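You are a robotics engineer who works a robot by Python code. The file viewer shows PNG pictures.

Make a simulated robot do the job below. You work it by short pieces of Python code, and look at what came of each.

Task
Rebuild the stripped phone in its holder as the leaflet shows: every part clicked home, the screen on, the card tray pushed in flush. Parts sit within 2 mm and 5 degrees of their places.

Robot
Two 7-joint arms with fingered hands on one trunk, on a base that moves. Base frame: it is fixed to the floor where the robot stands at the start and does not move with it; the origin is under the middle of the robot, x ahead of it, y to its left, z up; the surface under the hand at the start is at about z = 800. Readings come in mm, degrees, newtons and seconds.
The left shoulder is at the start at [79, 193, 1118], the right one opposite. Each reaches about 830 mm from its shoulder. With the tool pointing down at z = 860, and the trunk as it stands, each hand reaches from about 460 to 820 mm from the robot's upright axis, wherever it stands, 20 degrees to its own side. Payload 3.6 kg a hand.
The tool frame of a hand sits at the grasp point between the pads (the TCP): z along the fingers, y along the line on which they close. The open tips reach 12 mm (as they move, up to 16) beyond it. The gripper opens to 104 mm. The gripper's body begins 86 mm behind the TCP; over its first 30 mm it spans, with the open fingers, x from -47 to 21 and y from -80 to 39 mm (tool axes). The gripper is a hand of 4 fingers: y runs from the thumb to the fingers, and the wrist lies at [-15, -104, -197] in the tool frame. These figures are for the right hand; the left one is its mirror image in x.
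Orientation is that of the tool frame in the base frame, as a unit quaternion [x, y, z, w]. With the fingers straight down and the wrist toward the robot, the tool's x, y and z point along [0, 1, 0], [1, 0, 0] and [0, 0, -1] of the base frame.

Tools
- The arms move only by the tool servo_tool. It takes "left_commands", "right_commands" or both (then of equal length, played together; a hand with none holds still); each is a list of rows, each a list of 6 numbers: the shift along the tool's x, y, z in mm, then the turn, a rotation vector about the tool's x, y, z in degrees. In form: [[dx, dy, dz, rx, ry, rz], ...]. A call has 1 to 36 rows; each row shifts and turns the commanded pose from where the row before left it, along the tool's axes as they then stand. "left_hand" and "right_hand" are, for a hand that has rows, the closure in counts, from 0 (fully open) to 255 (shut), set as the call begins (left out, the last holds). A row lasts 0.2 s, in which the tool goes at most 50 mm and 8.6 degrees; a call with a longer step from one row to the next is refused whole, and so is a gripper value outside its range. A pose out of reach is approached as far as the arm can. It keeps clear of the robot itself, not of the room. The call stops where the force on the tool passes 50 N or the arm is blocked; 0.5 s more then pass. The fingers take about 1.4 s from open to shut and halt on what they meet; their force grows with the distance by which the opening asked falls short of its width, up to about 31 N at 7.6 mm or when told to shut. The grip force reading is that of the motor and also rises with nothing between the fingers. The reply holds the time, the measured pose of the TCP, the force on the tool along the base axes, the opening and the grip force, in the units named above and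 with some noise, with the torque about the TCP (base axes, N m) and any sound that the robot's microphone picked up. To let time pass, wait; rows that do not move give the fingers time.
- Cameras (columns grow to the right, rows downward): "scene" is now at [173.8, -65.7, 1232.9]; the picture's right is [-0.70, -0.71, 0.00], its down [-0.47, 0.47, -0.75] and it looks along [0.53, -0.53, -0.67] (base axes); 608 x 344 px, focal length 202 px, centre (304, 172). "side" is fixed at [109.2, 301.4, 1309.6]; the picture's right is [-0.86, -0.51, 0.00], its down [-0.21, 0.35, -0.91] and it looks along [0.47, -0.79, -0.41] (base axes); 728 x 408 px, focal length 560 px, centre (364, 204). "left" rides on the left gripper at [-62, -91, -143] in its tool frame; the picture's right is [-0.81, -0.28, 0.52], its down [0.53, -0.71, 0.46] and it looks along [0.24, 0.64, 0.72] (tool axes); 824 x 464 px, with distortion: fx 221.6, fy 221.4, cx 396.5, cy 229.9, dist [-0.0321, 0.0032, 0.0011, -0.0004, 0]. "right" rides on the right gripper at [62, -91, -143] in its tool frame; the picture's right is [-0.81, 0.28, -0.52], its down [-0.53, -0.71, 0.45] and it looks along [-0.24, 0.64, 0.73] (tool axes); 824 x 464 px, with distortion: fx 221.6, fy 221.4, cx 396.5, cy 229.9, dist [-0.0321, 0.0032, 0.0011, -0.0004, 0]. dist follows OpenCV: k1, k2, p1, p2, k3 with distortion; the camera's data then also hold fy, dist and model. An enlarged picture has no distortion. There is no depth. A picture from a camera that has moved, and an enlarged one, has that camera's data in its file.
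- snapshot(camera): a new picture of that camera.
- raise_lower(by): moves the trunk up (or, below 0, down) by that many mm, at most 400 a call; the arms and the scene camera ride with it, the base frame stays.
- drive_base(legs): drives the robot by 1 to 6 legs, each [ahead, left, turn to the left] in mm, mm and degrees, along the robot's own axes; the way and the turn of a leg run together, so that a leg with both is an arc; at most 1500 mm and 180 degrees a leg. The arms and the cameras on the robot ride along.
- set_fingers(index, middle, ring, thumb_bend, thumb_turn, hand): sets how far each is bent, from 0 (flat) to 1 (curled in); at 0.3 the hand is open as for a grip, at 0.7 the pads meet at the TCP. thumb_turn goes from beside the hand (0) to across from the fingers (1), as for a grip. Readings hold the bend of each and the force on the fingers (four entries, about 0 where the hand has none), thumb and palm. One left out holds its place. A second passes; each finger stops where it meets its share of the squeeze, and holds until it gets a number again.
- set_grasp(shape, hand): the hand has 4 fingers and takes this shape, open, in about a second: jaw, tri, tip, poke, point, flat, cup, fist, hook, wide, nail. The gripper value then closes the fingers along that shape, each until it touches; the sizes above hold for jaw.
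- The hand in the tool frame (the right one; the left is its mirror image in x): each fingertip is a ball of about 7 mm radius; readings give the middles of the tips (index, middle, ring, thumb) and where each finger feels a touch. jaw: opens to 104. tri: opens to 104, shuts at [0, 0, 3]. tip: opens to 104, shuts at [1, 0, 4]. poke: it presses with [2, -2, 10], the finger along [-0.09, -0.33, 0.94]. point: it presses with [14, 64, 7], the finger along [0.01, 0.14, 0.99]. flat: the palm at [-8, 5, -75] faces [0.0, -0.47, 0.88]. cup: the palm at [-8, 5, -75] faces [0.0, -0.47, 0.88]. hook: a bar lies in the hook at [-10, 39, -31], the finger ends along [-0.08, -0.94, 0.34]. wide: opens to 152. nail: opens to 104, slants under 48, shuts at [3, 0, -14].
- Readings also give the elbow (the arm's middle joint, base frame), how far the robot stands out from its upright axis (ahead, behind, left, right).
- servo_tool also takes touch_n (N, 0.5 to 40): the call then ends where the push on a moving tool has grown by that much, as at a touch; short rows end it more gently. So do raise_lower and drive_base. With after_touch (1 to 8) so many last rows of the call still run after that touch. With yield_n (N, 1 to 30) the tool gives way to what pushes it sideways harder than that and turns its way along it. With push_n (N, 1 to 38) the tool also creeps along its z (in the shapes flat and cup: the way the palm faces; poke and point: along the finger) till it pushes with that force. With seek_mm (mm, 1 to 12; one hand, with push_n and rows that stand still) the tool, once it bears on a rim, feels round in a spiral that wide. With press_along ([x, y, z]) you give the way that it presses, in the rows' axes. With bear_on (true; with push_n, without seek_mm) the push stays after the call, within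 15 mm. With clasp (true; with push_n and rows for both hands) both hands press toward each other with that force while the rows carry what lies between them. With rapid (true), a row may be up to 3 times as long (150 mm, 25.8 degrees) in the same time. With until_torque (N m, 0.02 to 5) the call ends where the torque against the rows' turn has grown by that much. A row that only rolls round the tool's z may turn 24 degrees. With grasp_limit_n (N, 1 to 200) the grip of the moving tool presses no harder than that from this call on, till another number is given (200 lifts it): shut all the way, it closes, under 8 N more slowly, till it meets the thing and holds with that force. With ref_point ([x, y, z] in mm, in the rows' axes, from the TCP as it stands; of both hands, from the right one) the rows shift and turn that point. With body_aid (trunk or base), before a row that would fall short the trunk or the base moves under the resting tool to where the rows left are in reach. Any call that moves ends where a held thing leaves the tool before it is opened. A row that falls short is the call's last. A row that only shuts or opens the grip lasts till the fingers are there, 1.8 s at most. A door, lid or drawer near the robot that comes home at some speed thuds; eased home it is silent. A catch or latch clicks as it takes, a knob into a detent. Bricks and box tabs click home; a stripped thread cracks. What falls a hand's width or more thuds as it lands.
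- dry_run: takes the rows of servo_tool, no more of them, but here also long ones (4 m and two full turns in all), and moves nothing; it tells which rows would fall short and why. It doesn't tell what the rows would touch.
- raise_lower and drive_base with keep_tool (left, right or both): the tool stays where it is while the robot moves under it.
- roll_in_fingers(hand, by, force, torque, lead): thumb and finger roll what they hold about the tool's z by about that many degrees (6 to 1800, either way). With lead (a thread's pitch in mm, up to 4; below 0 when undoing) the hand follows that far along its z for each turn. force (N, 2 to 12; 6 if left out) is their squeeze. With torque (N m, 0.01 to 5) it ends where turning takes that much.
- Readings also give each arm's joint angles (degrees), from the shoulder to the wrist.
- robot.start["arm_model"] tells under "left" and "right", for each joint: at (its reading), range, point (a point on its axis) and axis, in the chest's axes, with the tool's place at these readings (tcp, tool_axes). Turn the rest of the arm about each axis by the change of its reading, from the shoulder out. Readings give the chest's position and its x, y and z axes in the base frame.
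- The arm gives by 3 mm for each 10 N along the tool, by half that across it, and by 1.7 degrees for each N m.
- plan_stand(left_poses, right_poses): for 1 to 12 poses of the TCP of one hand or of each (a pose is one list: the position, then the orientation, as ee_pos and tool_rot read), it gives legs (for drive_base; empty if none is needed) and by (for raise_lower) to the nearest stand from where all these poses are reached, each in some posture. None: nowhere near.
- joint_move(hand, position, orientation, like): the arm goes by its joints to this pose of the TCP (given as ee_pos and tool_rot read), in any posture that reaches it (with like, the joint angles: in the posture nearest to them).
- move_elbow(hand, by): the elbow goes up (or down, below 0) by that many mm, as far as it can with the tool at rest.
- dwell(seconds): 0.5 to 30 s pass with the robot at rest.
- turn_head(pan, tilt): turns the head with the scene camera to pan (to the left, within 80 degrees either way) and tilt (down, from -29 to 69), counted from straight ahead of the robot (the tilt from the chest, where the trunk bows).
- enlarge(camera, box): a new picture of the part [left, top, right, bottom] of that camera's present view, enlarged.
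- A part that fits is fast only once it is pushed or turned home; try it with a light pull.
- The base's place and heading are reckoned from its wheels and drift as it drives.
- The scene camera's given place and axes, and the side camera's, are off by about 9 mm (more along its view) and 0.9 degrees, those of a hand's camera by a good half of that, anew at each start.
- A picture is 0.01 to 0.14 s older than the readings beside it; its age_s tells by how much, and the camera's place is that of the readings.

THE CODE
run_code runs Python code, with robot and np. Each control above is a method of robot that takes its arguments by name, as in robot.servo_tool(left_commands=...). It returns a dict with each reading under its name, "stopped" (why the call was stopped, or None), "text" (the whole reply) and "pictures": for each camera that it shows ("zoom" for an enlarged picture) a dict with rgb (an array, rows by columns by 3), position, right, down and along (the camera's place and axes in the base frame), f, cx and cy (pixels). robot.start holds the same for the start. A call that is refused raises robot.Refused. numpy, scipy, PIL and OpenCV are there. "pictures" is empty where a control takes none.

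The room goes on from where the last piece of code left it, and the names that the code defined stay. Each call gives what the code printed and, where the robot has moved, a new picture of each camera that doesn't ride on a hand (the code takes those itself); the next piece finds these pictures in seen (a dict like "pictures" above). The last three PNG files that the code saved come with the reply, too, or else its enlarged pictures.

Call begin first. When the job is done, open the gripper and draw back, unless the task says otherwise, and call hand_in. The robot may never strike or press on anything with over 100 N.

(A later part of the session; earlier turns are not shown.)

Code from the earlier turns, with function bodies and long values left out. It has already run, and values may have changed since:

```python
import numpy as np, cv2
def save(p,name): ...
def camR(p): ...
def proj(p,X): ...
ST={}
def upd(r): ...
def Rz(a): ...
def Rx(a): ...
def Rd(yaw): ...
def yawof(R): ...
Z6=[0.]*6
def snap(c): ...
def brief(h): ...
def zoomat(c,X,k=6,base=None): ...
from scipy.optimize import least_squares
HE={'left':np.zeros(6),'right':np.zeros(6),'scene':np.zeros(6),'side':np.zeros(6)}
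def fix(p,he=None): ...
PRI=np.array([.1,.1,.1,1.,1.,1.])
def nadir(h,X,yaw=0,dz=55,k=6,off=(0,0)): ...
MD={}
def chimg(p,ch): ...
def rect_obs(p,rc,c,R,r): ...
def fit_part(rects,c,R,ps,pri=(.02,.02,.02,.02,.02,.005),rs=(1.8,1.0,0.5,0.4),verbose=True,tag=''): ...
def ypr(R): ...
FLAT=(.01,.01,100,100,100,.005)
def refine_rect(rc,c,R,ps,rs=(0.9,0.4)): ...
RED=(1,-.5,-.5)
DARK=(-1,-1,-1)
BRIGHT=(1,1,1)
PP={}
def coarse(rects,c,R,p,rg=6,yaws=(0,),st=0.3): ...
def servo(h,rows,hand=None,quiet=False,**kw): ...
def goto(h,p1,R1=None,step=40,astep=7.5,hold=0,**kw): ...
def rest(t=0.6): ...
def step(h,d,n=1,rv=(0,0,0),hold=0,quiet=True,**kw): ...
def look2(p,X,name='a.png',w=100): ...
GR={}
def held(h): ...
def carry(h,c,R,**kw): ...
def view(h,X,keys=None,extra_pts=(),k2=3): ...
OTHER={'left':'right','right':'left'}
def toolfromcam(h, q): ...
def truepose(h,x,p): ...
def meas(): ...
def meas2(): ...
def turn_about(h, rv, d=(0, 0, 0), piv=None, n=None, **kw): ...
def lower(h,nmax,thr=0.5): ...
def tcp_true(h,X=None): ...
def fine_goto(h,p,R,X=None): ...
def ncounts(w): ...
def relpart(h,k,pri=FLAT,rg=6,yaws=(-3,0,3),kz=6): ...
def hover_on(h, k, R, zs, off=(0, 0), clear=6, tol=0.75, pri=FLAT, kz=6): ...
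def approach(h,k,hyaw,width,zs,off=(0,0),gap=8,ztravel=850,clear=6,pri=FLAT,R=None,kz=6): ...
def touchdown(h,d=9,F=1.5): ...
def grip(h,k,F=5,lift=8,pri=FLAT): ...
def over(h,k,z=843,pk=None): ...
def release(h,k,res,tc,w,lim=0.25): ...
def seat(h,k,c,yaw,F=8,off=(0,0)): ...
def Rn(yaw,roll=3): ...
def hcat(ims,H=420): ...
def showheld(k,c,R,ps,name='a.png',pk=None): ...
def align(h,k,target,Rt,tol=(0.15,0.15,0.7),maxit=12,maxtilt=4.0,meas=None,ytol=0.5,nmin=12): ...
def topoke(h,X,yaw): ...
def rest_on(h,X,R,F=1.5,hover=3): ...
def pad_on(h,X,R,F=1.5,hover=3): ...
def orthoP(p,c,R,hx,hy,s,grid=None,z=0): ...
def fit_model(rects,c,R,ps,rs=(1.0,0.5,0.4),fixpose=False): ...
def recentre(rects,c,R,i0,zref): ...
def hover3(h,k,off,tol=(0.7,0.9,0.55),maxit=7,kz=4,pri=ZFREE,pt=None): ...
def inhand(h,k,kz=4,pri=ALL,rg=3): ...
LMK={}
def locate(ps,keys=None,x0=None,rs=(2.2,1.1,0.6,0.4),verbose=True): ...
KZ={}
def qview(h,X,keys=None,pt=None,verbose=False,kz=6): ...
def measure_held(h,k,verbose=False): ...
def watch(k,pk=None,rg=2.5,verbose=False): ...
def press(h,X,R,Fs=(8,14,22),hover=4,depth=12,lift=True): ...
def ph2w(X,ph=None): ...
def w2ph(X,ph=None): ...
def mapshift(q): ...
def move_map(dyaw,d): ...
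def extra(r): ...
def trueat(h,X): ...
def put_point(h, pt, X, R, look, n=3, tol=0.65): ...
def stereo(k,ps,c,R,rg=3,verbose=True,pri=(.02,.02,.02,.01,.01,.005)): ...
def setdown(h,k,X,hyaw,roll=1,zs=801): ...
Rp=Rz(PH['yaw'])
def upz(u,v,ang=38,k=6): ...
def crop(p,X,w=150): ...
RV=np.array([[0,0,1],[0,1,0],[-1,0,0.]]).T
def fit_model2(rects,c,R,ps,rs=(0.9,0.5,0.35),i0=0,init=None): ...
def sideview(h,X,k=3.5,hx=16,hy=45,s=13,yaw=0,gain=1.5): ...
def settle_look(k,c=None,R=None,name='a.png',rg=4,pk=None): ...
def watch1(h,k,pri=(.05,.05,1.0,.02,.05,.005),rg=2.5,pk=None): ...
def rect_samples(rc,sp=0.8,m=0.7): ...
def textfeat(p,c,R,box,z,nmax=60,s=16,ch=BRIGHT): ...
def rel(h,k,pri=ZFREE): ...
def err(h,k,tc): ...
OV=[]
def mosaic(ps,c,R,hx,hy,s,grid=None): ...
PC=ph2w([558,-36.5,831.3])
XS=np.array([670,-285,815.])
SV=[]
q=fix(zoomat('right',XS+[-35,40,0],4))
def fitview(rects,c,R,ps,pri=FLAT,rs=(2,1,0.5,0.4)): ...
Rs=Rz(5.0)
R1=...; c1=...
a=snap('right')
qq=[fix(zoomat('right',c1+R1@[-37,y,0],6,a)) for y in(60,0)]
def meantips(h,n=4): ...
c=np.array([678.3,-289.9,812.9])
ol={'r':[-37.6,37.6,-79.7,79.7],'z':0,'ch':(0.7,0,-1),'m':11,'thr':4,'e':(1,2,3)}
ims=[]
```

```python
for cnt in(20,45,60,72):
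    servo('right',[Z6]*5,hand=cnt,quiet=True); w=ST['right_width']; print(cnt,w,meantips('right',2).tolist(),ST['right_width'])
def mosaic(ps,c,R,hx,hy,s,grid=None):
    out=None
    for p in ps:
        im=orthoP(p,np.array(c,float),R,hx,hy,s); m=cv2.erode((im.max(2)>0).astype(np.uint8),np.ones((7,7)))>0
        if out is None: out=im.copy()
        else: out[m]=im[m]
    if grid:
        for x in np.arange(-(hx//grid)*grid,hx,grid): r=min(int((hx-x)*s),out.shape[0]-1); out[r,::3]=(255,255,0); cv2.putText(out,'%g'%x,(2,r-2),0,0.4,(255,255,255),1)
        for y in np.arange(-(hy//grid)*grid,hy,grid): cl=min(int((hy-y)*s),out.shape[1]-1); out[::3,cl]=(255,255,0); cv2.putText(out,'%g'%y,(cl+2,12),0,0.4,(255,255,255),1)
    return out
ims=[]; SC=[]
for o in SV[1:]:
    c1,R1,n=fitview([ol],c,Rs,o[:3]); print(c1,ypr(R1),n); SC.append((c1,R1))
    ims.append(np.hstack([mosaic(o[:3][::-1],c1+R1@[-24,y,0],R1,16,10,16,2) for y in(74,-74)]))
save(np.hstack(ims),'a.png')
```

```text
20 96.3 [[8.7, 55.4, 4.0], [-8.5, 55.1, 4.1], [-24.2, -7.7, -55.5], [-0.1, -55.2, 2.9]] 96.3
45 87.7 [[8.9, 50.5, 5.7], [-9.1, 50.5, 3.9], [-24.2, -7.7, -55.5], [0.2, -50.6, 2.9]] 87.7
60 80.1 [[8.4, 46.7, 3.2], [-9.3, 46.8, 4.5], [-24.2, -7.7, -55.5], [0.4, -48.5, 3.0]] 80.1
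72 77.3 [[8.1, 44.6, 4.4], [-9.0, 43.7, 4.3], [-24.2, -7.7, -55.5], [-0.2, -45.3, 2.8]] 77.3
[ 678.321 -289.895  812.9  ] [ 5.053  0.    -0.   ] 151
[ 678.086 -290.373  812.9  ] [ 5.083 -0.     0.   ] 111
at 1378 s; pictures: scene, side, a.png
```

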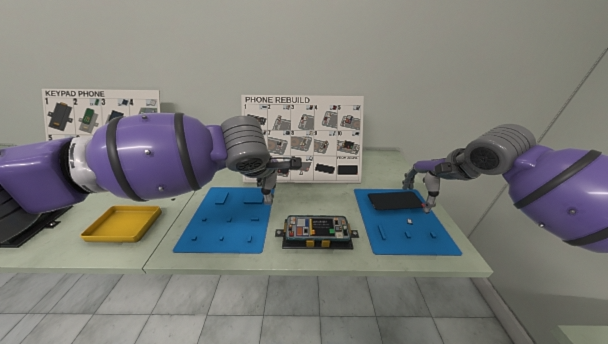

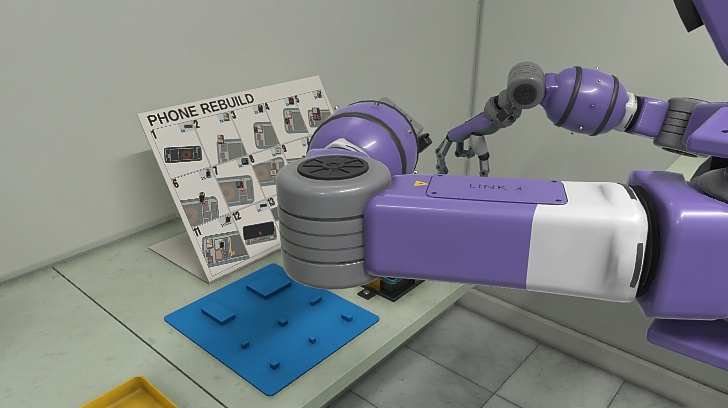

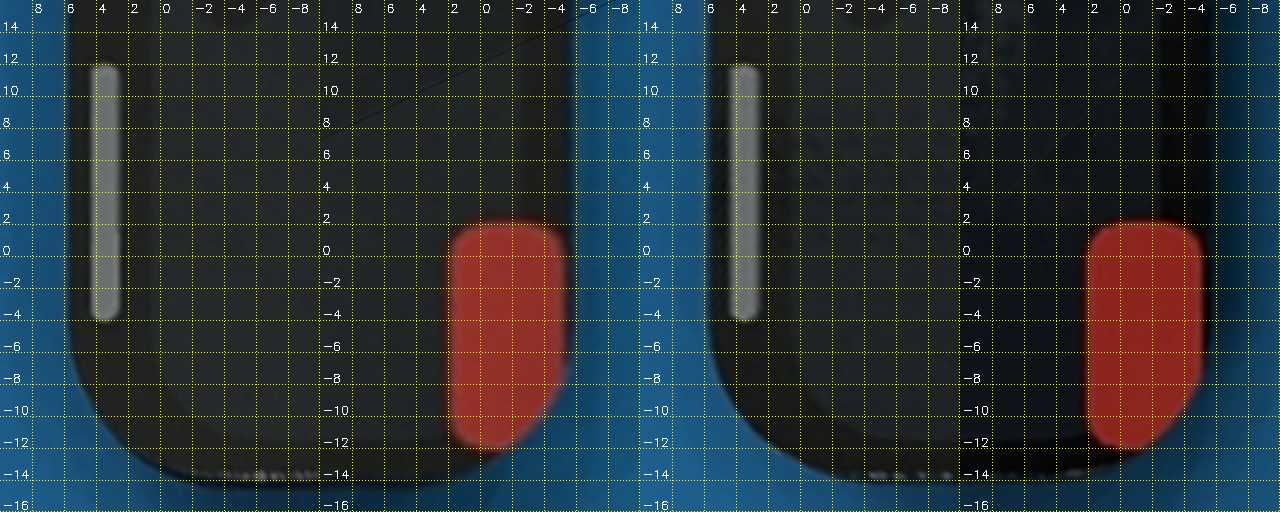

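```python
slit={'r':[-28,-12,76.6,78.3],'z':0,'ch':BRIGHT,'m':0.8}; tab={'r':[-36.1,-21.9,-79.2,-72.0],'z':0,'ch':RED,'m':2.2,'e':(1,3)}
c1,R1=SC[0]; slit=refine_rect(slit,c1,R1,SV[1][:3]); tab=refine_rect(tab,c1,R1,SV[1][:3]); print(slit['r'],tab['r'])
tab2={'r':[-31.0,-24.5,-79.2,-72.0],'z':0,'ch':RED,'m':0.3,'e':(2,)}; tab2=refine_rect(tab2,c1,R1,SV[1][:3])
MD[12]={'L':75.2,'W':159.4,'H':1.7,'rects':[slit,tab,tab2,{'r':[-37.5,37.6,-79.7,79.7],'z':-0.2,'ch':DARK,'m':11,'thr':5,'e':(1,2,3)}]}; PP[12]=(c1,R1); KZ[12]=1.6
def views12(h,c,R,k=3.2):
    a=snap(h); return [fix(zoomat(h,c+R@[-8,y,0],k,a)) for y in(58,-58)]
def rel12(h='right',pri=FLAT):
    rest(0.5); c,R=PP[12]; ps=views12(h,c,R); c2,R2=coarse(MD[12]['rects'],c,R,ps[0],4); c2,R2,n=fit_part(MD[12]['rects'],c2,R2,ps,pri=pri,rs=(1.5,0.8,0.5),verbose=False)
    tp,tR=toolfromcam(h,ps[0]); g=tR.T@(c2-tp); print('  n',n,'in tool',np.round(g,2),'c',np.round(c2,1),'dyaw %.2f'%(ypr(R2)[0]-yawof(tR)),np.round(ypr(R2),1),ST[h+'_finger forces']); return g,c2,R2,tR,ps
servo('right',[Z6]*4,hand=42,quiet=True)
Rh=Rn(5.05,0.6)
goto('right',[c1[0],c1[1],860],Rh,quiet=True); goto('right',[c1[0],c1[1],829],Rh,quiet=True,step=12)
g,c2,R2,tR,ps=rel12(); d=tR@np.array([g[0],g[1]+0.2,0]); d[2]=0; step('right',d,2)
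g,c2,R2,tR,ps=rel12()
step('right',[0,0,-17],24,touch_n=1.5); rest(0.5); print(brief('right'))
g,c2,R2,tR,ps=rel12(); save(hcat([ps[0]['rgb'],fix(zoomat('scene',c2,5))['rgb']]),'a.png')
```

```text
[-28.03, -12.13, 76.56, 78.29] [-36.1, -21.93, -79.2, -72.12]
  n 99 in tool [ 0.39  1.06 16.63] c [ 678.8 -290.4  812.9] dyaw -0.22 [ 5.2  0.  -0. ] [0.0, 0.0, 0.2, 0.0, 0.0, 0.1]
  n 70 in tool [-0.13 -0.19 16.95] c [ 679.6 -288.6  812.9] dyaw -0.16 [ 5.2  0.  -0. ] [0.0, 0.1, 0.0, 0.0, 0.0, 0.0]
right t=1387.9 p=[ 680.  -290.1  813.8] yaw=5.4 z=[ 0.015 -0.004 -1.   ] F=[-0.3 -0.5  0.8] w=88.6 g=0.1 ff=[0.0, 0.0, 0.0, 0.0, 0.5, 0.1] stop=stopped in row 24 (right hand): the force on the tool changed by as much as 
right t=1388.4 p=[ 680.  -290.1  813.7] yaw=5.4 z=[ 0.018 -0.003 -1.   ] F=[-0.1 -0.3 -0.2] w=84.6 g=0.0 ff=[0.1, 0.1, 0.0, 0.1, 0.1, 0.0] stop=None
  n 75 in tool [0.15 0.68 3.07] c [ 680.8 -290.4  812.9] dyaw -0.25 [ 5.2 -0.  -0. ] [0.0, 0.0, 0.0, 0.0, 0.6, 0.0]
at 1389 s; pictures: scene, side, a.png
```

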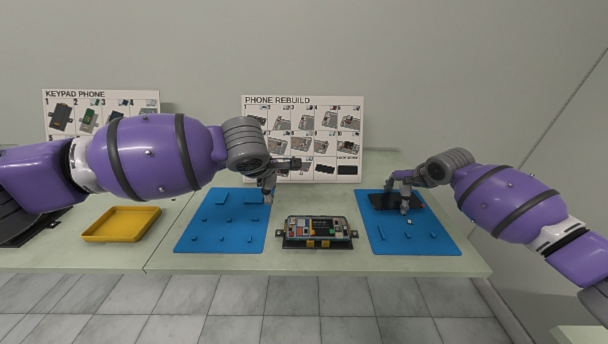

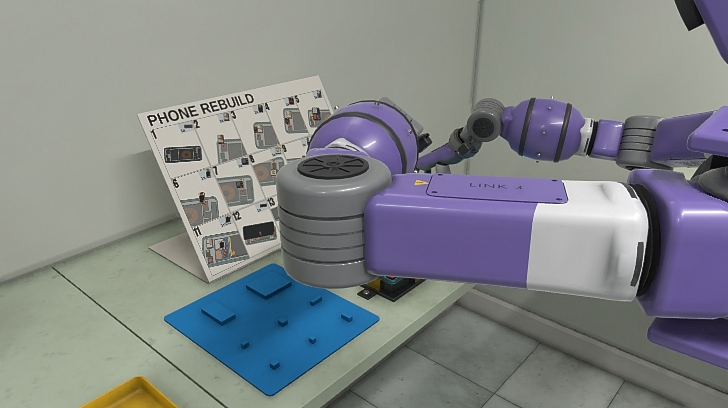

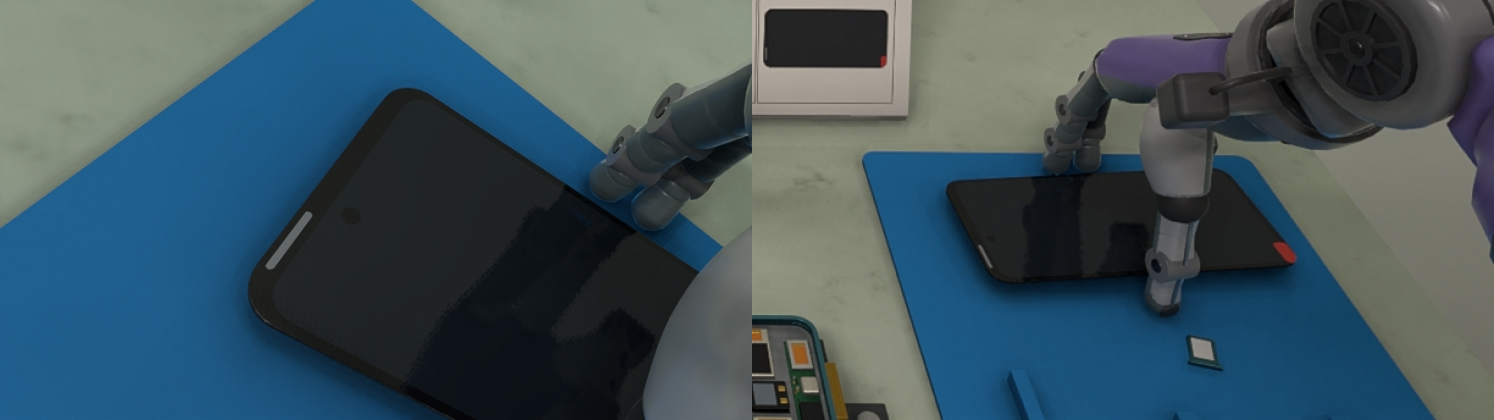

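```python
step('right',[0,0,1.2],1)
r=servo('right',[Z6]*5,hand=255,grasp_limit_n=8); r=rest(); print(r.get('right_touch'),ST['right_fingertips'])
PP[12]=(c2,R2); g,c2,R2,tR,ps=rel12(); PP[12]=(c2,R2)
step('right',[0,0,4],4); r=rest(); print(brief('right'),r.get('right_touch'))
PP[12]=(c2+[0,0,4],R2); g,c2,R2,tR,ps=rel12(pri=(.02,.02,.3,.05,.05,.005))
save(hcat([ps[0]['rgb'],fix(zoomat('scene',c2,5))['rgb']]),'a.png')
```

```text
right t=1391.7 p=[ 678.7 -289.5  816.3] yaw=5.4 z=[ 0.018 -0.003 -1.   ] F=[-0.5  0.3 -0.5] w=72.1 g=8.5 ff=[3.4, 4.4, 0.0, 0.0, 7.7, 0.0] stop=None 
[[8.2, 38.8, 3.9], [-9.0, 38.4, 3.5], None, [-0.3, -36.2, 3.2]] [[7.8, 44.3, 3.3], [-9.3, 42.9, 3.7], [-25.2, -4.3, -65.9], [0.4, -43.4, 3.4]]
  n 70 in tool [-0.17  1.74  3.68] c [ 682.3 -288.3  812.9] dyaw -0.38 [ 5. -0. -0.] [3.3, 4.5, 0.1, 0.0, 7.8, 0.0]
right t=1394.6 p=[ 680.3 -290.4  819.5] yaw=5.4 z=[ 0.018 -0.003 -1.   ] F=[-0.2  0.2 -0.5] w=71.7 g=8.2 ff=[3.1, 4.6, 0.1, 0.0, 7.8, 0.0] stop=None [[7.8, 38.4, 4.0], [-8.9, 37.6, 4.4], None, [0.0, -37.1, 3.0]]
  n 110 in tool [-0.32  0.76  2.69] c [ 681.  -288.5  817.6] dyaw -0.36 [ 5.  -0.2  1.2] [3.2, 4.7, 0.1, 0.1, 7.8, 0.0]
at 1395 s; pictures: scene, side, a.png
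```

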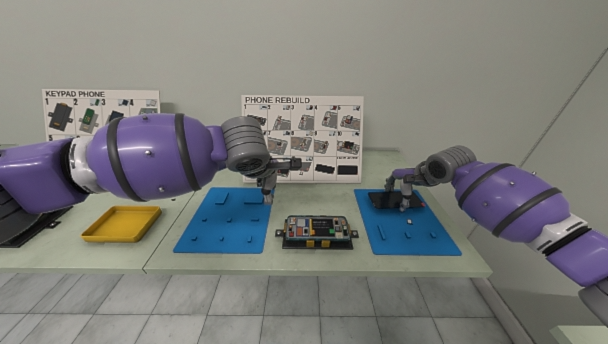

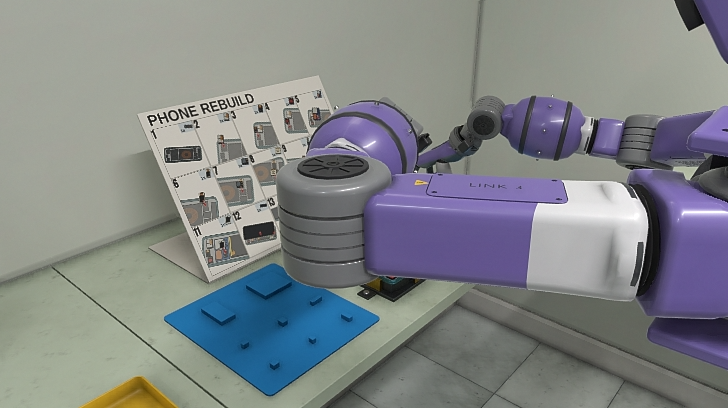

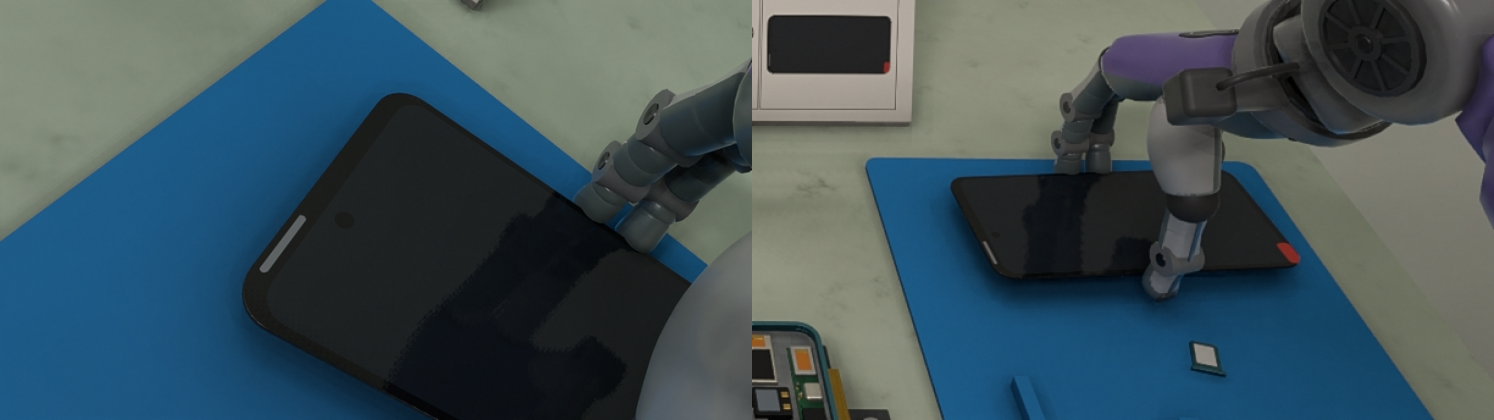

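```python
GR['right']=(g,tR.T@R2)
YEL=(1,0.6,-1.2)
rH=[{'r':[-43.4,-38.4,9.5,27.5],'z':-4.8,'ch':YEL,'e':(1,2,3),'m':1.0},{'r':[-43.4,-38.4,-27.5,-9.5],'z':-4.8,'ch':YEL,'e':(1,2,3),'m':1.0},
    {'r':[38.4,43.4,9.5,27.5],'z':-4.8,'ch':YEL,'e':(1,2,3),'m':1.0},{'r':[38.4,43.4,-27.5,-9.5],'z':-4.8,'ch':YEL,'e':(1,2,3),'m':1.0},
    {'r':[-15,15,80.4,85.4],'z':-4.8,'ch':YEL,'e':(1,2,3),'m':1.0},{'r':[-15,15,-85.4,-80.4],'z':-4.8,'ch':YEL,'e':(1,2,3),'m':1.0}]
for o in OV:
    print([refine_rect(rc,PC,Rp,o[:3],rs=(1.2,0.5))['r'] for rc in rH])
save(np.vstack([mosaic(o[::-1],PC+[0,0,-24.3],Rp,56,120,5,5) for o in OV[1:3]]),'a.png')
```

```text
[[-43.4, -38.9, 9.96, 27.27], [-43.4, -38.81, -28.01, -10.7], [38.4, 43.32, 10.18, 27.41], [38.4, 43.42, -27.77, -10.55], [-15, 14.19, 81.66, 85.59], [-15, 14.7, -86.15, -80.4]]
[[-43.4, -38.95, 9.95, 27.19], [-43.4, -38.84, -27.98, -10.77], [38.4, 43.49, 10.14, 27.43], [38.4, 43.54, -27.76, -10.49], [-15, 14.28, 81.61, 85.36], [-15, 14.67, -86.08, -80.4]]
[[-43.4, -38.52, 9.81, 27.29], [-43.4, -38.45, -28.25, -10.63], [38.4, 43.37, 10.1, 27.49], [38.4, 43.49, -27.91, -10.42], [-15, 14.49, 80.23, 85.57], [-15, 15, -86.11, -80.4]]
[[-43.4, -38.63, 9.86, 27.35], [-43.4, -38.6, -27.97, -10.68], [38.4, 43.38, 10.16, 27.59], [38.4, 43.43, -27.77, -10.44], [-15, 14.17, 80.4, 85.4], [-15, 14.81, -86.14, -80.64]]
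at 1395 s; pictures: a.png
```

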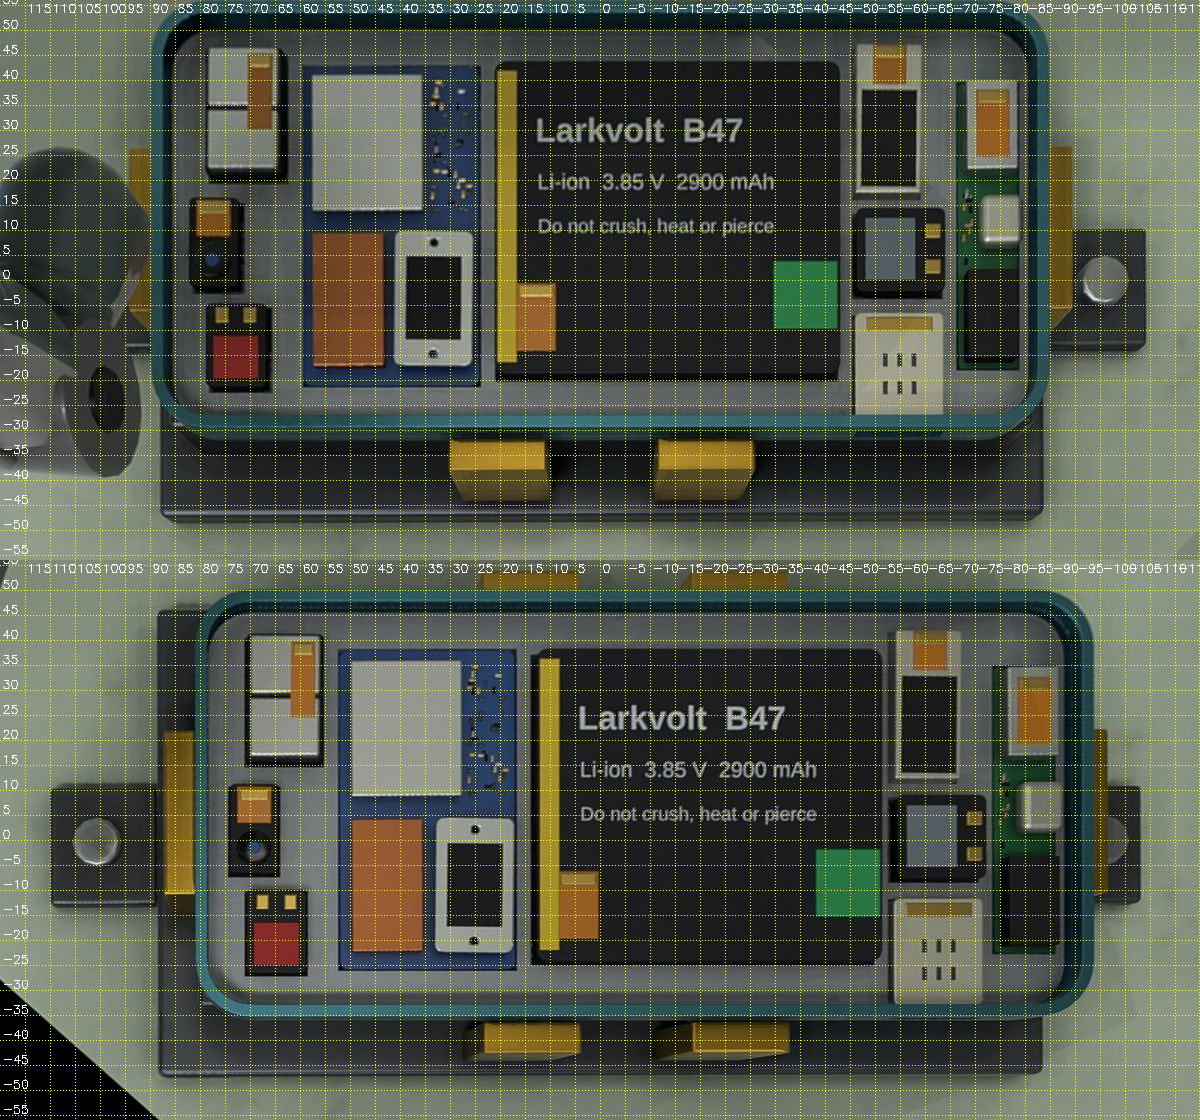

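```python
TEAL=(-1,0.5,0.6)
allp=[p for o in OV for p in o[:3]]
rH=[{'r':[-43.4,-38.7,9.9,27.3],'z':-4.8,'ch':YEL,'e':(1,2,3),'m':1.0},{'r':[-43.4,-38.7,-28.0,-10.7],'z':-4.8,'ch':YEL,'e':(1,2,3),'m':1.0},
    {'r':[40.5,43.4,10.15,27.45],'z':-4.8,'ch':YEL,'e':(1,2,3),'m':0.6},{'r':[40.5,43.45,-27.8,-10.45],'z':-4.8,'ch':YEL,'e':(1,2,3),'m':0.6},
    {'r':[-14.3,14.3,82,85.5],'z':-4.8,'ch':YEL,'e':(1,3),'m':1.0},{'r':[-14.3,14.7,-86.12,-82],'z':-4.8,'ch':YEL,'e':(1,2),'m':1.0}]
rB=[{'r':[-47,46,-87,87],'z':-28.5,'ch':DARK,'e':(0,),'m':6},{'r':[-11,11,92,110],'z':-24.5,'ch':DARK,'e':(1,3),'m':1.5},{'r':[-11,11,-110,-92],'z':-24.5,'ch':DARK,'e':(1,2),'m':1.5},
    {'r':[-38,38,-80.2,79.8],'z':0,'ch':TEAL,'e':(1,2,3),'m':11,'thr':5},{'r':[-38,-36,-68,68],'z':0,'ch':TEAL,'e':(1,),'m':1,'thr':5}]
rB,_=fit_model(rB,PC,Rp,allp,rs=(1.6,0.8,0.5,0.4),fixpose=True)
for o in OV: print(refine_rect({'r':[-38,38,-80.2,79.8],'z':0,'ch':TEAL,'m':11,'thr':5},PC,Rp,o[:3],rs=(1.0,0.5))['r'])
```

```text
med 0.03476411208561103 ypr [-0.215  0.     0.   ]
   [-46.83, 46.0, -87.0, 87.0] -30.31
   [-11.0, 12.62, 92.0, 110.51] -27.59
   [-11.0, 11.76, -110.83, -92.0] -27.61
   [-38.0, 38.02, -80.06, 79.7] -0.21
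   [-38.0, -35.81, -68.0, 68.0] -0.04
[-37.88, 37.91, -79.98, 79.63]
[-37.92, 37.84, -80.0, 79.59]
[-37.89, 37.92, -79.93, 79.72]
[-37.94, 37.92, -80.04, 79.6]
at 1395 s; pictures: none, as the robot has not moved
```

```python
MD['H']={'L':76,'W':160,'H':0,'rects':rH+rB}
LMK_parts=dict(LMK); LMK.clear(); LMK['H']=(PC.copy(),Rp.copy())
MD[12]['rects'].append({'r':[-37.55,37.6,-79.7,79.7],'z':-1.6,'ch':DARK,'m':11,'thr':5,'e':(0,)})
def qv12(h,c,R,verbose=False):
    a=snap(h); ps=[zoomat(h,c+R@[-8,y,-6],3.0 if h=='right' else 4.0,a) for y in(62,-58)]
    x=locate(ps,[],verbose=verbose); out=[fix(p,HE[h]+x) for p in ps]
    for q in out: q['true']=truepose(h,x,ps[0])
    return out
def meas12(h,k=12,verbose=False):
    rest(0.5); c,R=held(h); ps=qv12(h,c,R,verbose)+qv12(OTHER[h],c,R,verbose)
    tp,tR=ps[0]['true']; c=tp+tR@GR[h][0]; R=tR@GR[h][1]
    c2,R2,n=fit_part(MD[12]['rects'],c,R,ps,pri=(.02,.02,.02,.01,.01,.005),rs=(2.0,1.0,0.6,0.4),verbose=verbose)
    if n>=60: GR[h]=(tR.T@(c2-tp),tR.T@R2)
    return c2,R2,n,ps
def show12(c,R,ps,name='a.png'):
    ims=[]
    for q in ps:
        im=q['rgb'].copy()
        for rc,cc,RR,col in[(r_,c,R,(0,255,0)) for r_ in MD[12]['rects']]+[(r_,)+LMK['H']+((255,0,255),) for r_ in MD['H']['rects']]:
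            for uv in proj(q,cc+rect_samples(rc)[0]@RR.T):
                if np.abs(uv).max()<2000: cv2.circle(im,(int(uv[0]),int(uv[1])),1,col,-1)
        ims.append(im[:460,:820])
    save(np.vstack([np.hstack(ims[:2]),np.hstack(ims[2:4])]),name)
ts=PC+Rp@[0,-0.18,0]
goto('left',[540,150,890],Rd(-35),quiet=True); goto('left',[540,150,865],Rd(-35),quiet=True)
step('right',[0,0,32],6)
carry('right',[640,-200,856],Rz(3),step=14,quiet=True); print(brief('right'))
if min(ST['right_finger forces'][0],ST['right_finger forces'][1])>1.5:
    carry('right',[ts[0],ts[1],856],Rp,step=14,quiet=True); carry('right',[ts[0],ts[1],848],Rp,step=4,quiet=True)
    c,R,n,ps=meas12('right',verbose=True); print(ts,GR['right'][0],brief('right')); show12(c,R,ps)
```

```text
right t=1400.8 p=[ 638.8 -200.7  858.9] yaw=3.3 z=[ 0.014 -0.024 -1.   ] F=[ 0.  -0.1 -1.1] w=73.0 g=7.8 ff=[3.0, 4.2, 0.0, 0.0, 7.3, 0.1] stop=None
locate right inl 109 dW [-2.17 -1.16 -1.66] rot [-0.62 -0.32 -0.48]
locate left inl 78 dW [-3.76 -0.94  0.78] rot [ 0.08  0.76 -0.33]
 fit c [558.32 -36.2  849.95] ypr [-0.71 -1.02  1.05] n [80, 56, 59, 46] inl 166 med 0.065
[558.158 -36.675 831.3  ] [0.457 0.608 2.698] right t=1405.6 p=[558.1 -35.8 850.9] yaw=-0.0 z=[ 0.012 -0.023 -1.   ] F=[ 0.1 -0.4 -0.6] w=71.6 g=8.4 ff=[3.1, 4.3, 0.0, 0.0, 7.5, 0.0] stop=None
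at 1406 s; pictures: scene, side, a.png
```

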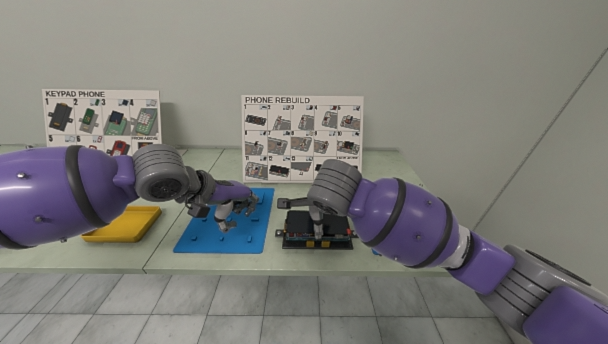

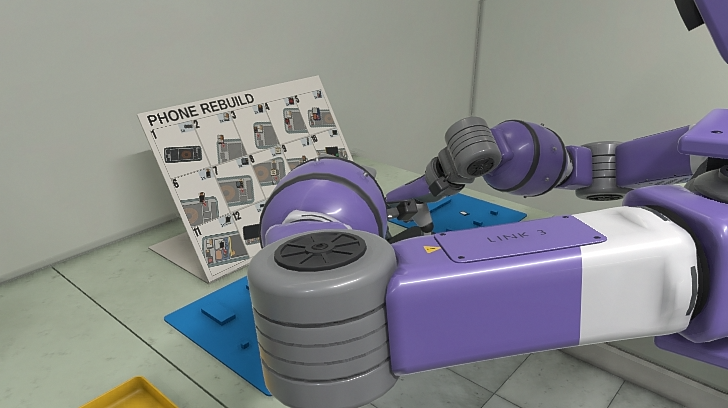

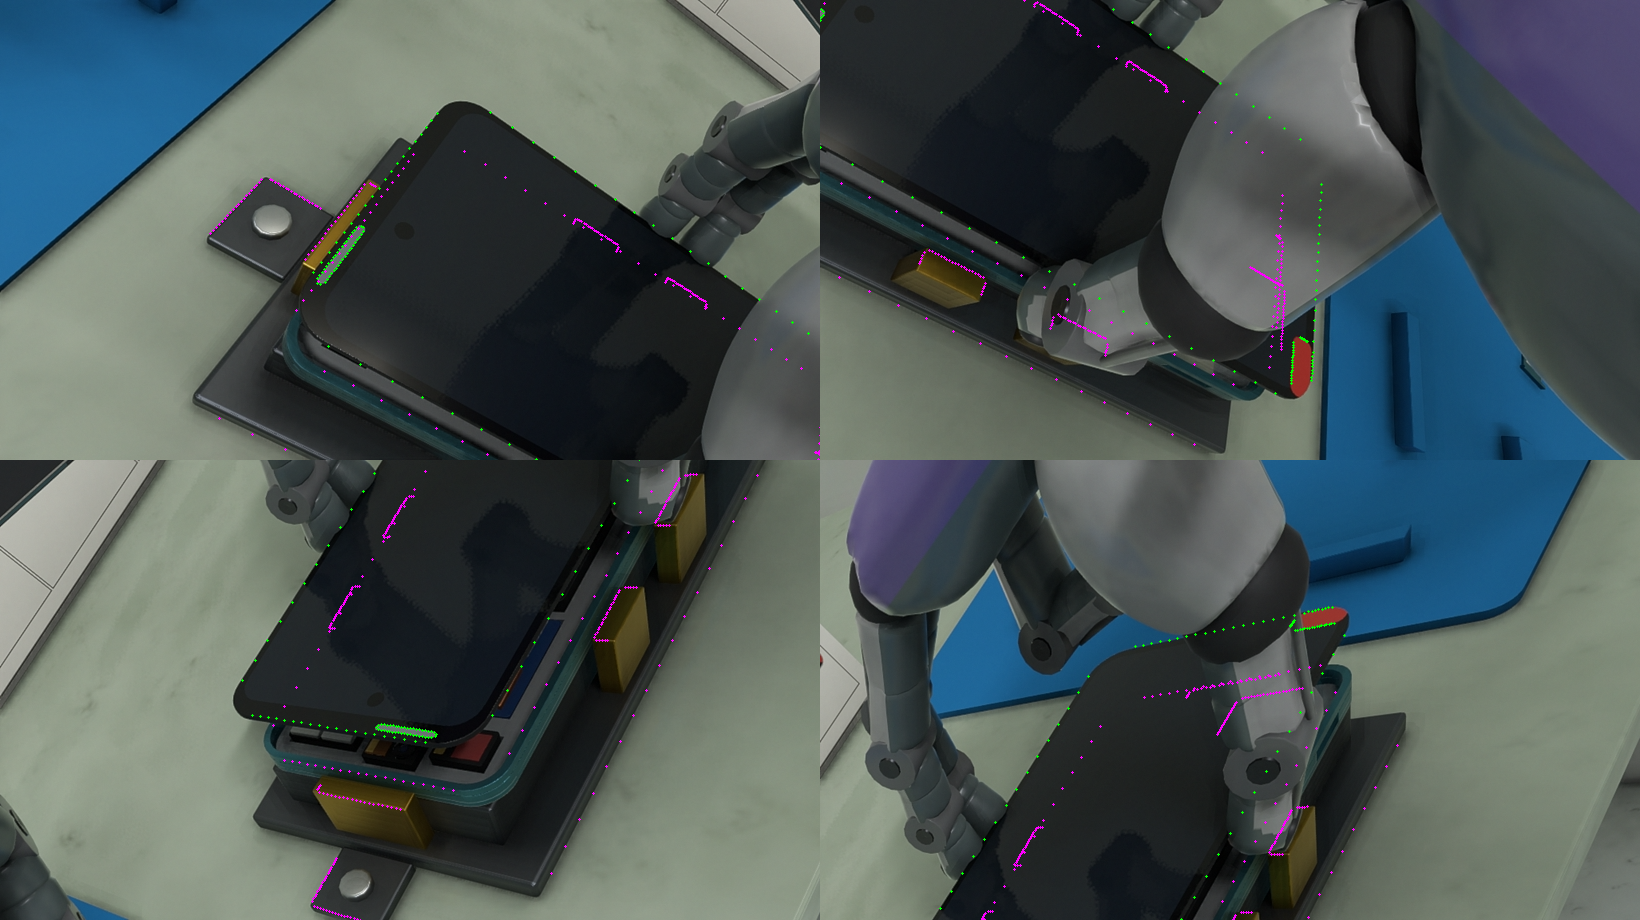

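```python
allH=rH+rB
vis=[dict(rH[0]),dict(rH[1]),dict(rH[4]),rB[0],dict(rB[1],e=(1,)),{'r':[-38.0,-35.85,-68,68],'z':0,'ch':TEAL,'e':(1,),'m':1,'thr':5}]
visR=vis+[dict(rB[1],e=(3,))]
visL=vis+[{'r':[-26,26,77.6,79.6],'z':0,'ch':TEAL,'e':(2,),'m':1,'thr':5}]
PRI0=PRI.copy()
def qv12(h,c,R,verbose=False):
    global PRI
    MD['H']['rects']=visR if h=='right' else visL
    a=snap(h); ps=[zoomat(h,c+R@[-15,y,-12],2.8 if h=='right' else 3.6,a) for y in(62,-50)]
    PRI=np.array([.1,.1,.1,3,3,3.])
    try:
        best=None
        for o in([0,0,0],[1.5,0,0],[-1.5,0,0],[0,1.5,0],[0,-1.5,0]):
            x,inl=locate1(ps,[],np.r_[camR(ps[0])@o,0,0,0],rs=(1.4,0.8,0.5))
            if best is None or inl>best[1]: best=(x,inl)
    finally: PRI=PRI0
    x=best[0]
    if verbose: print(h,'inl',best[1],'dW',np.round(camR(ps[0]).T@x[:3],2),'rot',np.round(x[3:],2))
    out=[fix(p,HE[h]+x) for p in ps]
    for q in out: q['true']=truepose(h,x,ps[0])
    return out
c,R,n,ps=meas12('right',verbose=True); print(ts,GR['right'][0]); show12(c,R,ps)
```

```text
right inl 163 dW [-3.69  1.97 -1.02] rot [-0.58 -1.21 -0.  ]
left inl 77 dW [-2.24 -1.69  3.49] rot [ 0.68  0.4  -0.36]
 fit c [557.4  -35.48 852.27] ypr [-0.64 -1.15  0.48] n [82, 103, 48, 13] inl 193 med 0.039
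[558.158 -36.675 831.3  ] [0.451 0.527 2.686]
at 1406 s; pictures: scene, side, a.png
```

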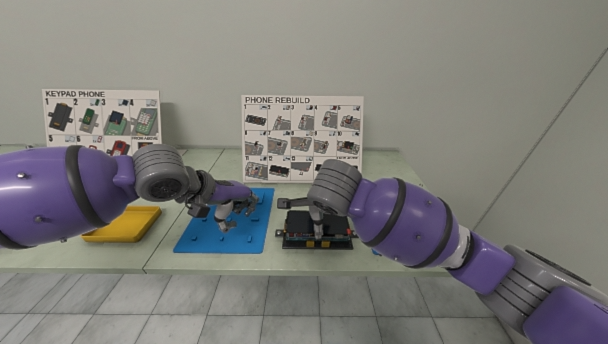

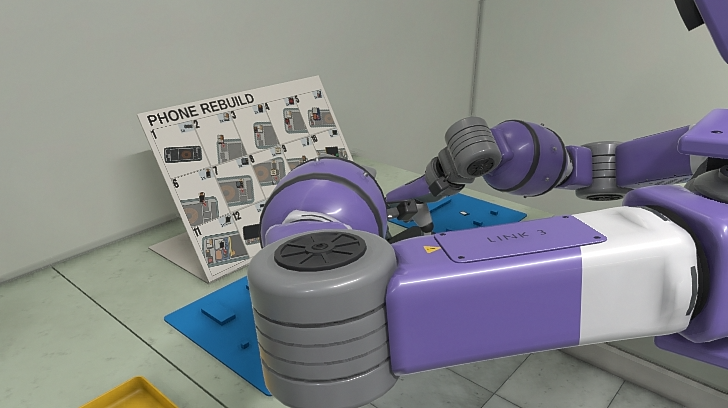

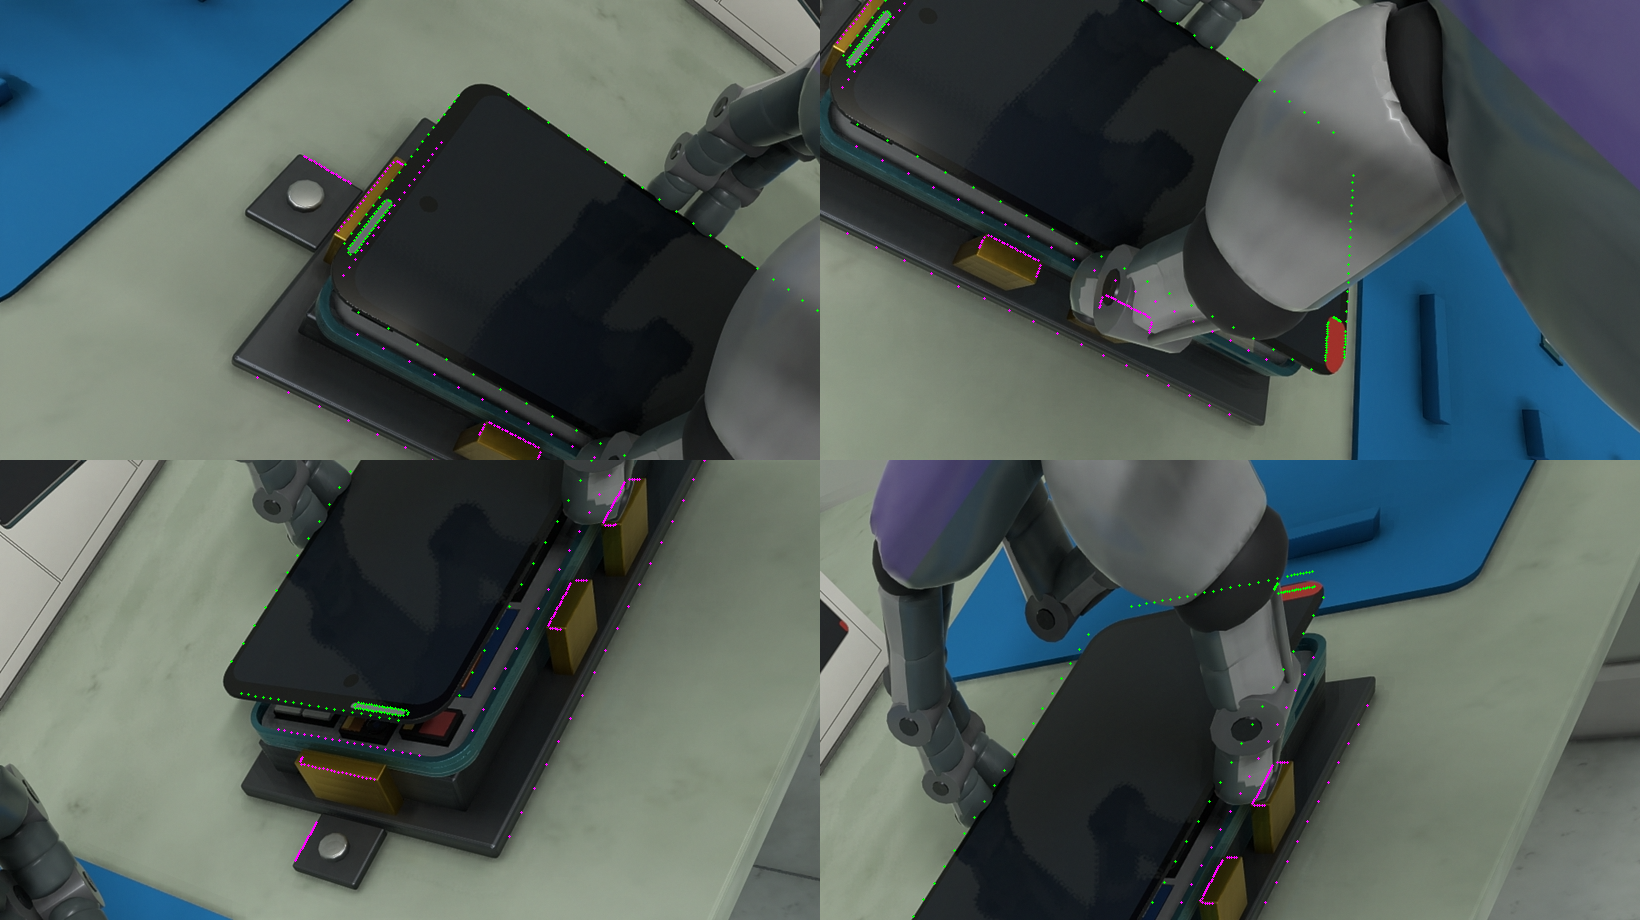

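```python
a=snap('right'); pr=[fix(zoomat('right',PC+Rp@[-25,y,-12],2.8,a)) for y in(62,0,-50)]
a=snap('left'); pl=[fix(zoomat('left',PC+Rp@[-25,y,-12],3.6,a)) for y in(62,0,-50)]
ims=[]
for pp in(pr,pl,OV[1][:3]):
    ims.append(mosaic(pp[::-1],PC+Rp@[-47,0,-30],Rp,7,100,7,5)); ims.append(mosaic(pp[::-1],PC+Rp@[-40,0,-4.8],Rp,8,100,7,5))
save(np.clip(np.vstack(ims)*1.4,0,255),'a.png'); print(pr[0]['position'],pl[0]['position'],PC)
```

```text
[476.063  34.13  988.537] [ 433.651  149.264 1007.806] [558.159 -36.495 831.3  ]
at 1406 s; pictures: a.png
```

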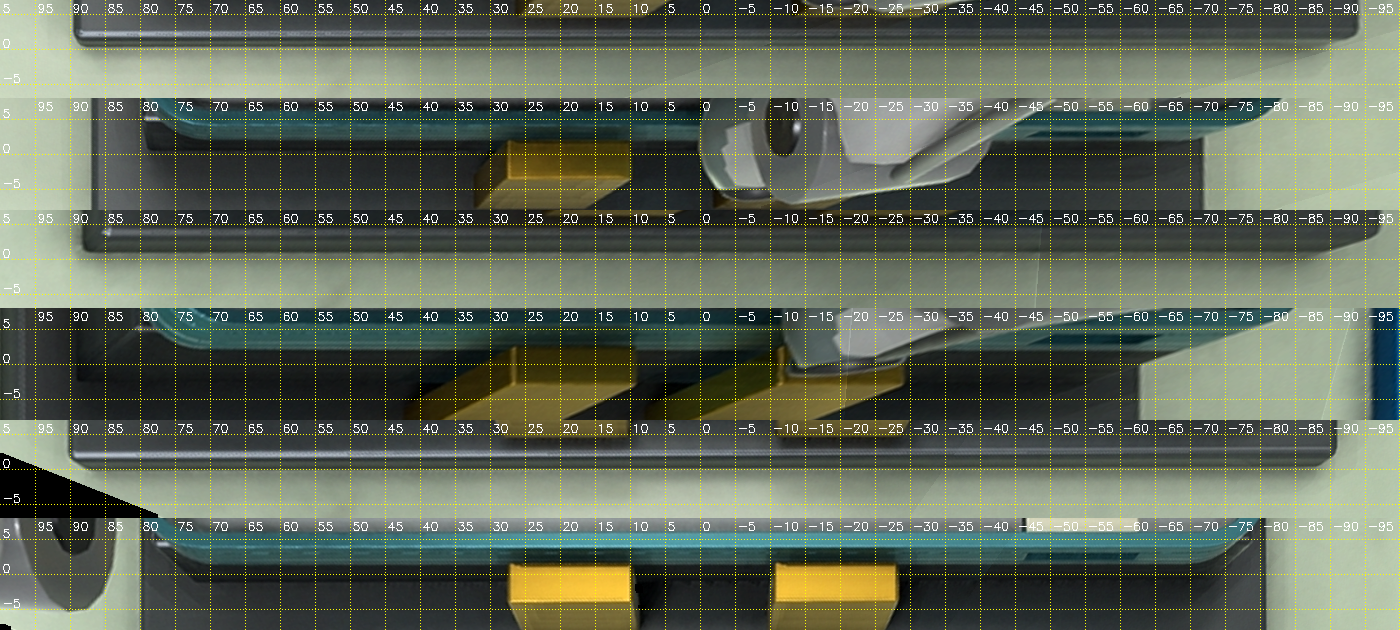

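```python
def rob(r,f): return np.sign(r)*f*np.sqrt(np.log1p((r/f)**2))
def locT(ps,items,rs=(1.5,0.8,0.5),sr=0.08,x0=None):
    # items: list of (rects,c,R); returns the correction (translation, small rotation) of one camera
    h=ps[0]['cam']; he=HE[h]; x=np.zeros(6) if x0 is None else np.array(x0,float)
    for p in ps:
        for rects,c,R in items:
            for rc in rects: chimg(p,rc['ch'])
    for r in rs:
        Q=[fix(p,he+x) for p in ps]; L=[]
        for i,q in enumerate(Q):
            for rects,c,R in items:
                for rc in rects:
                    d,P,Nn,E=rect_obs(q,rc,c,R,r)
                    if len(E)>3: L.append((i,d@camR(q).T,c+P@R.T,Nn@R.T,R[:,2],rc.get('w',1)/np.sqrt(len(E))))
        def f(x,raw=False):
            Q=[fix(p,he+x) for p in ps]; CR=[camR(q) for q in Q]; out=[]
            for i,dc,P,Nn,nz,w in L:
                d=dc@CR[i]; o=Q[i]['position']; X=o+d*(((P-o)@nz)/(d@nz))[:,None]; e=((X-P)*Nn).sum(1)
                out.append(e if raw else rob(e,max(0.15,r/3))*w/0.12)
            return np.concatenate(out) if raw else np.concatenate(out+[x[:3]/1.0,x[3:]/sr])
        x=least_squares(f,x).x
    e=f(x,True); return x,int((np.abs(e)<0.2).sum()),len(e)
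baseL={'r':[-44,40,-87,89.6],'z':-25.5,'ch':DARK,'e':(3,),'m':1}
baseL=refine_rect(baseL,PC,Rp,OV[0][:1]+OV[1][:1]+OV[3][:1],rs=(1.5,0.6)); print(baseL['r'])
clampR=lambda rc: dict(rc,e=(1,2))
visR=[clampR(rH[0]),dict(rH[4],e=(3,)),rB[0],rB[1],baseL,vis[5]]
visL=[clampR(rH[0]),clampR(rH[1]),dict(rH[4],e=(1,)),rB[0],dict(rB[1],e=(1,)),vis[5],visL[-1]]
def qv12(h,c,R,verbose=False):
    a=snap(h); ps=[zoomat(h,c+R@[-15,y,-12],2.8 if h=='right' else 3.6,a) for y in(62,-50)]
    x,inl,n=locT(ps,[(visR if h=='right' else visL,)+LMK['H']])
    if verbose: print(h,'inl',inl,n,'dW',np.round(camR(ps[0]).T@x[:3],2),'rot',np.round(x[3:],2))
    out=[fix(p,HE[h]+x) for p in ps]
    for q in out: q['true']=truepose(h,x,ps[0])
    return out
MD['H']['rects']=visR+visL
c,R,n,ps=meas12('right',verbose=True); print(ts,GR['right'][0]); show12(c,R,ps)
```

```text
[-44, 40, -87, 90.25]
right inl 122 144 dW [-0.34 -0.59 -1.08] rot [-0.02 -0.   -0.01]
left inl 51 51 dW [-0.3  -0.65 -1.42] rot [ 0.02 -0.02  0.02]
 fit c [558.53 -36.   849.3 ] ypr [-0.5   0.08  0.98] n [84, 104, 56, 50] inl 226 med 0.053
[558.158 -36.675 831.3  ] [0.458 0.631 3.112]
at 1407 s; pictures: scene, side, a.png
```

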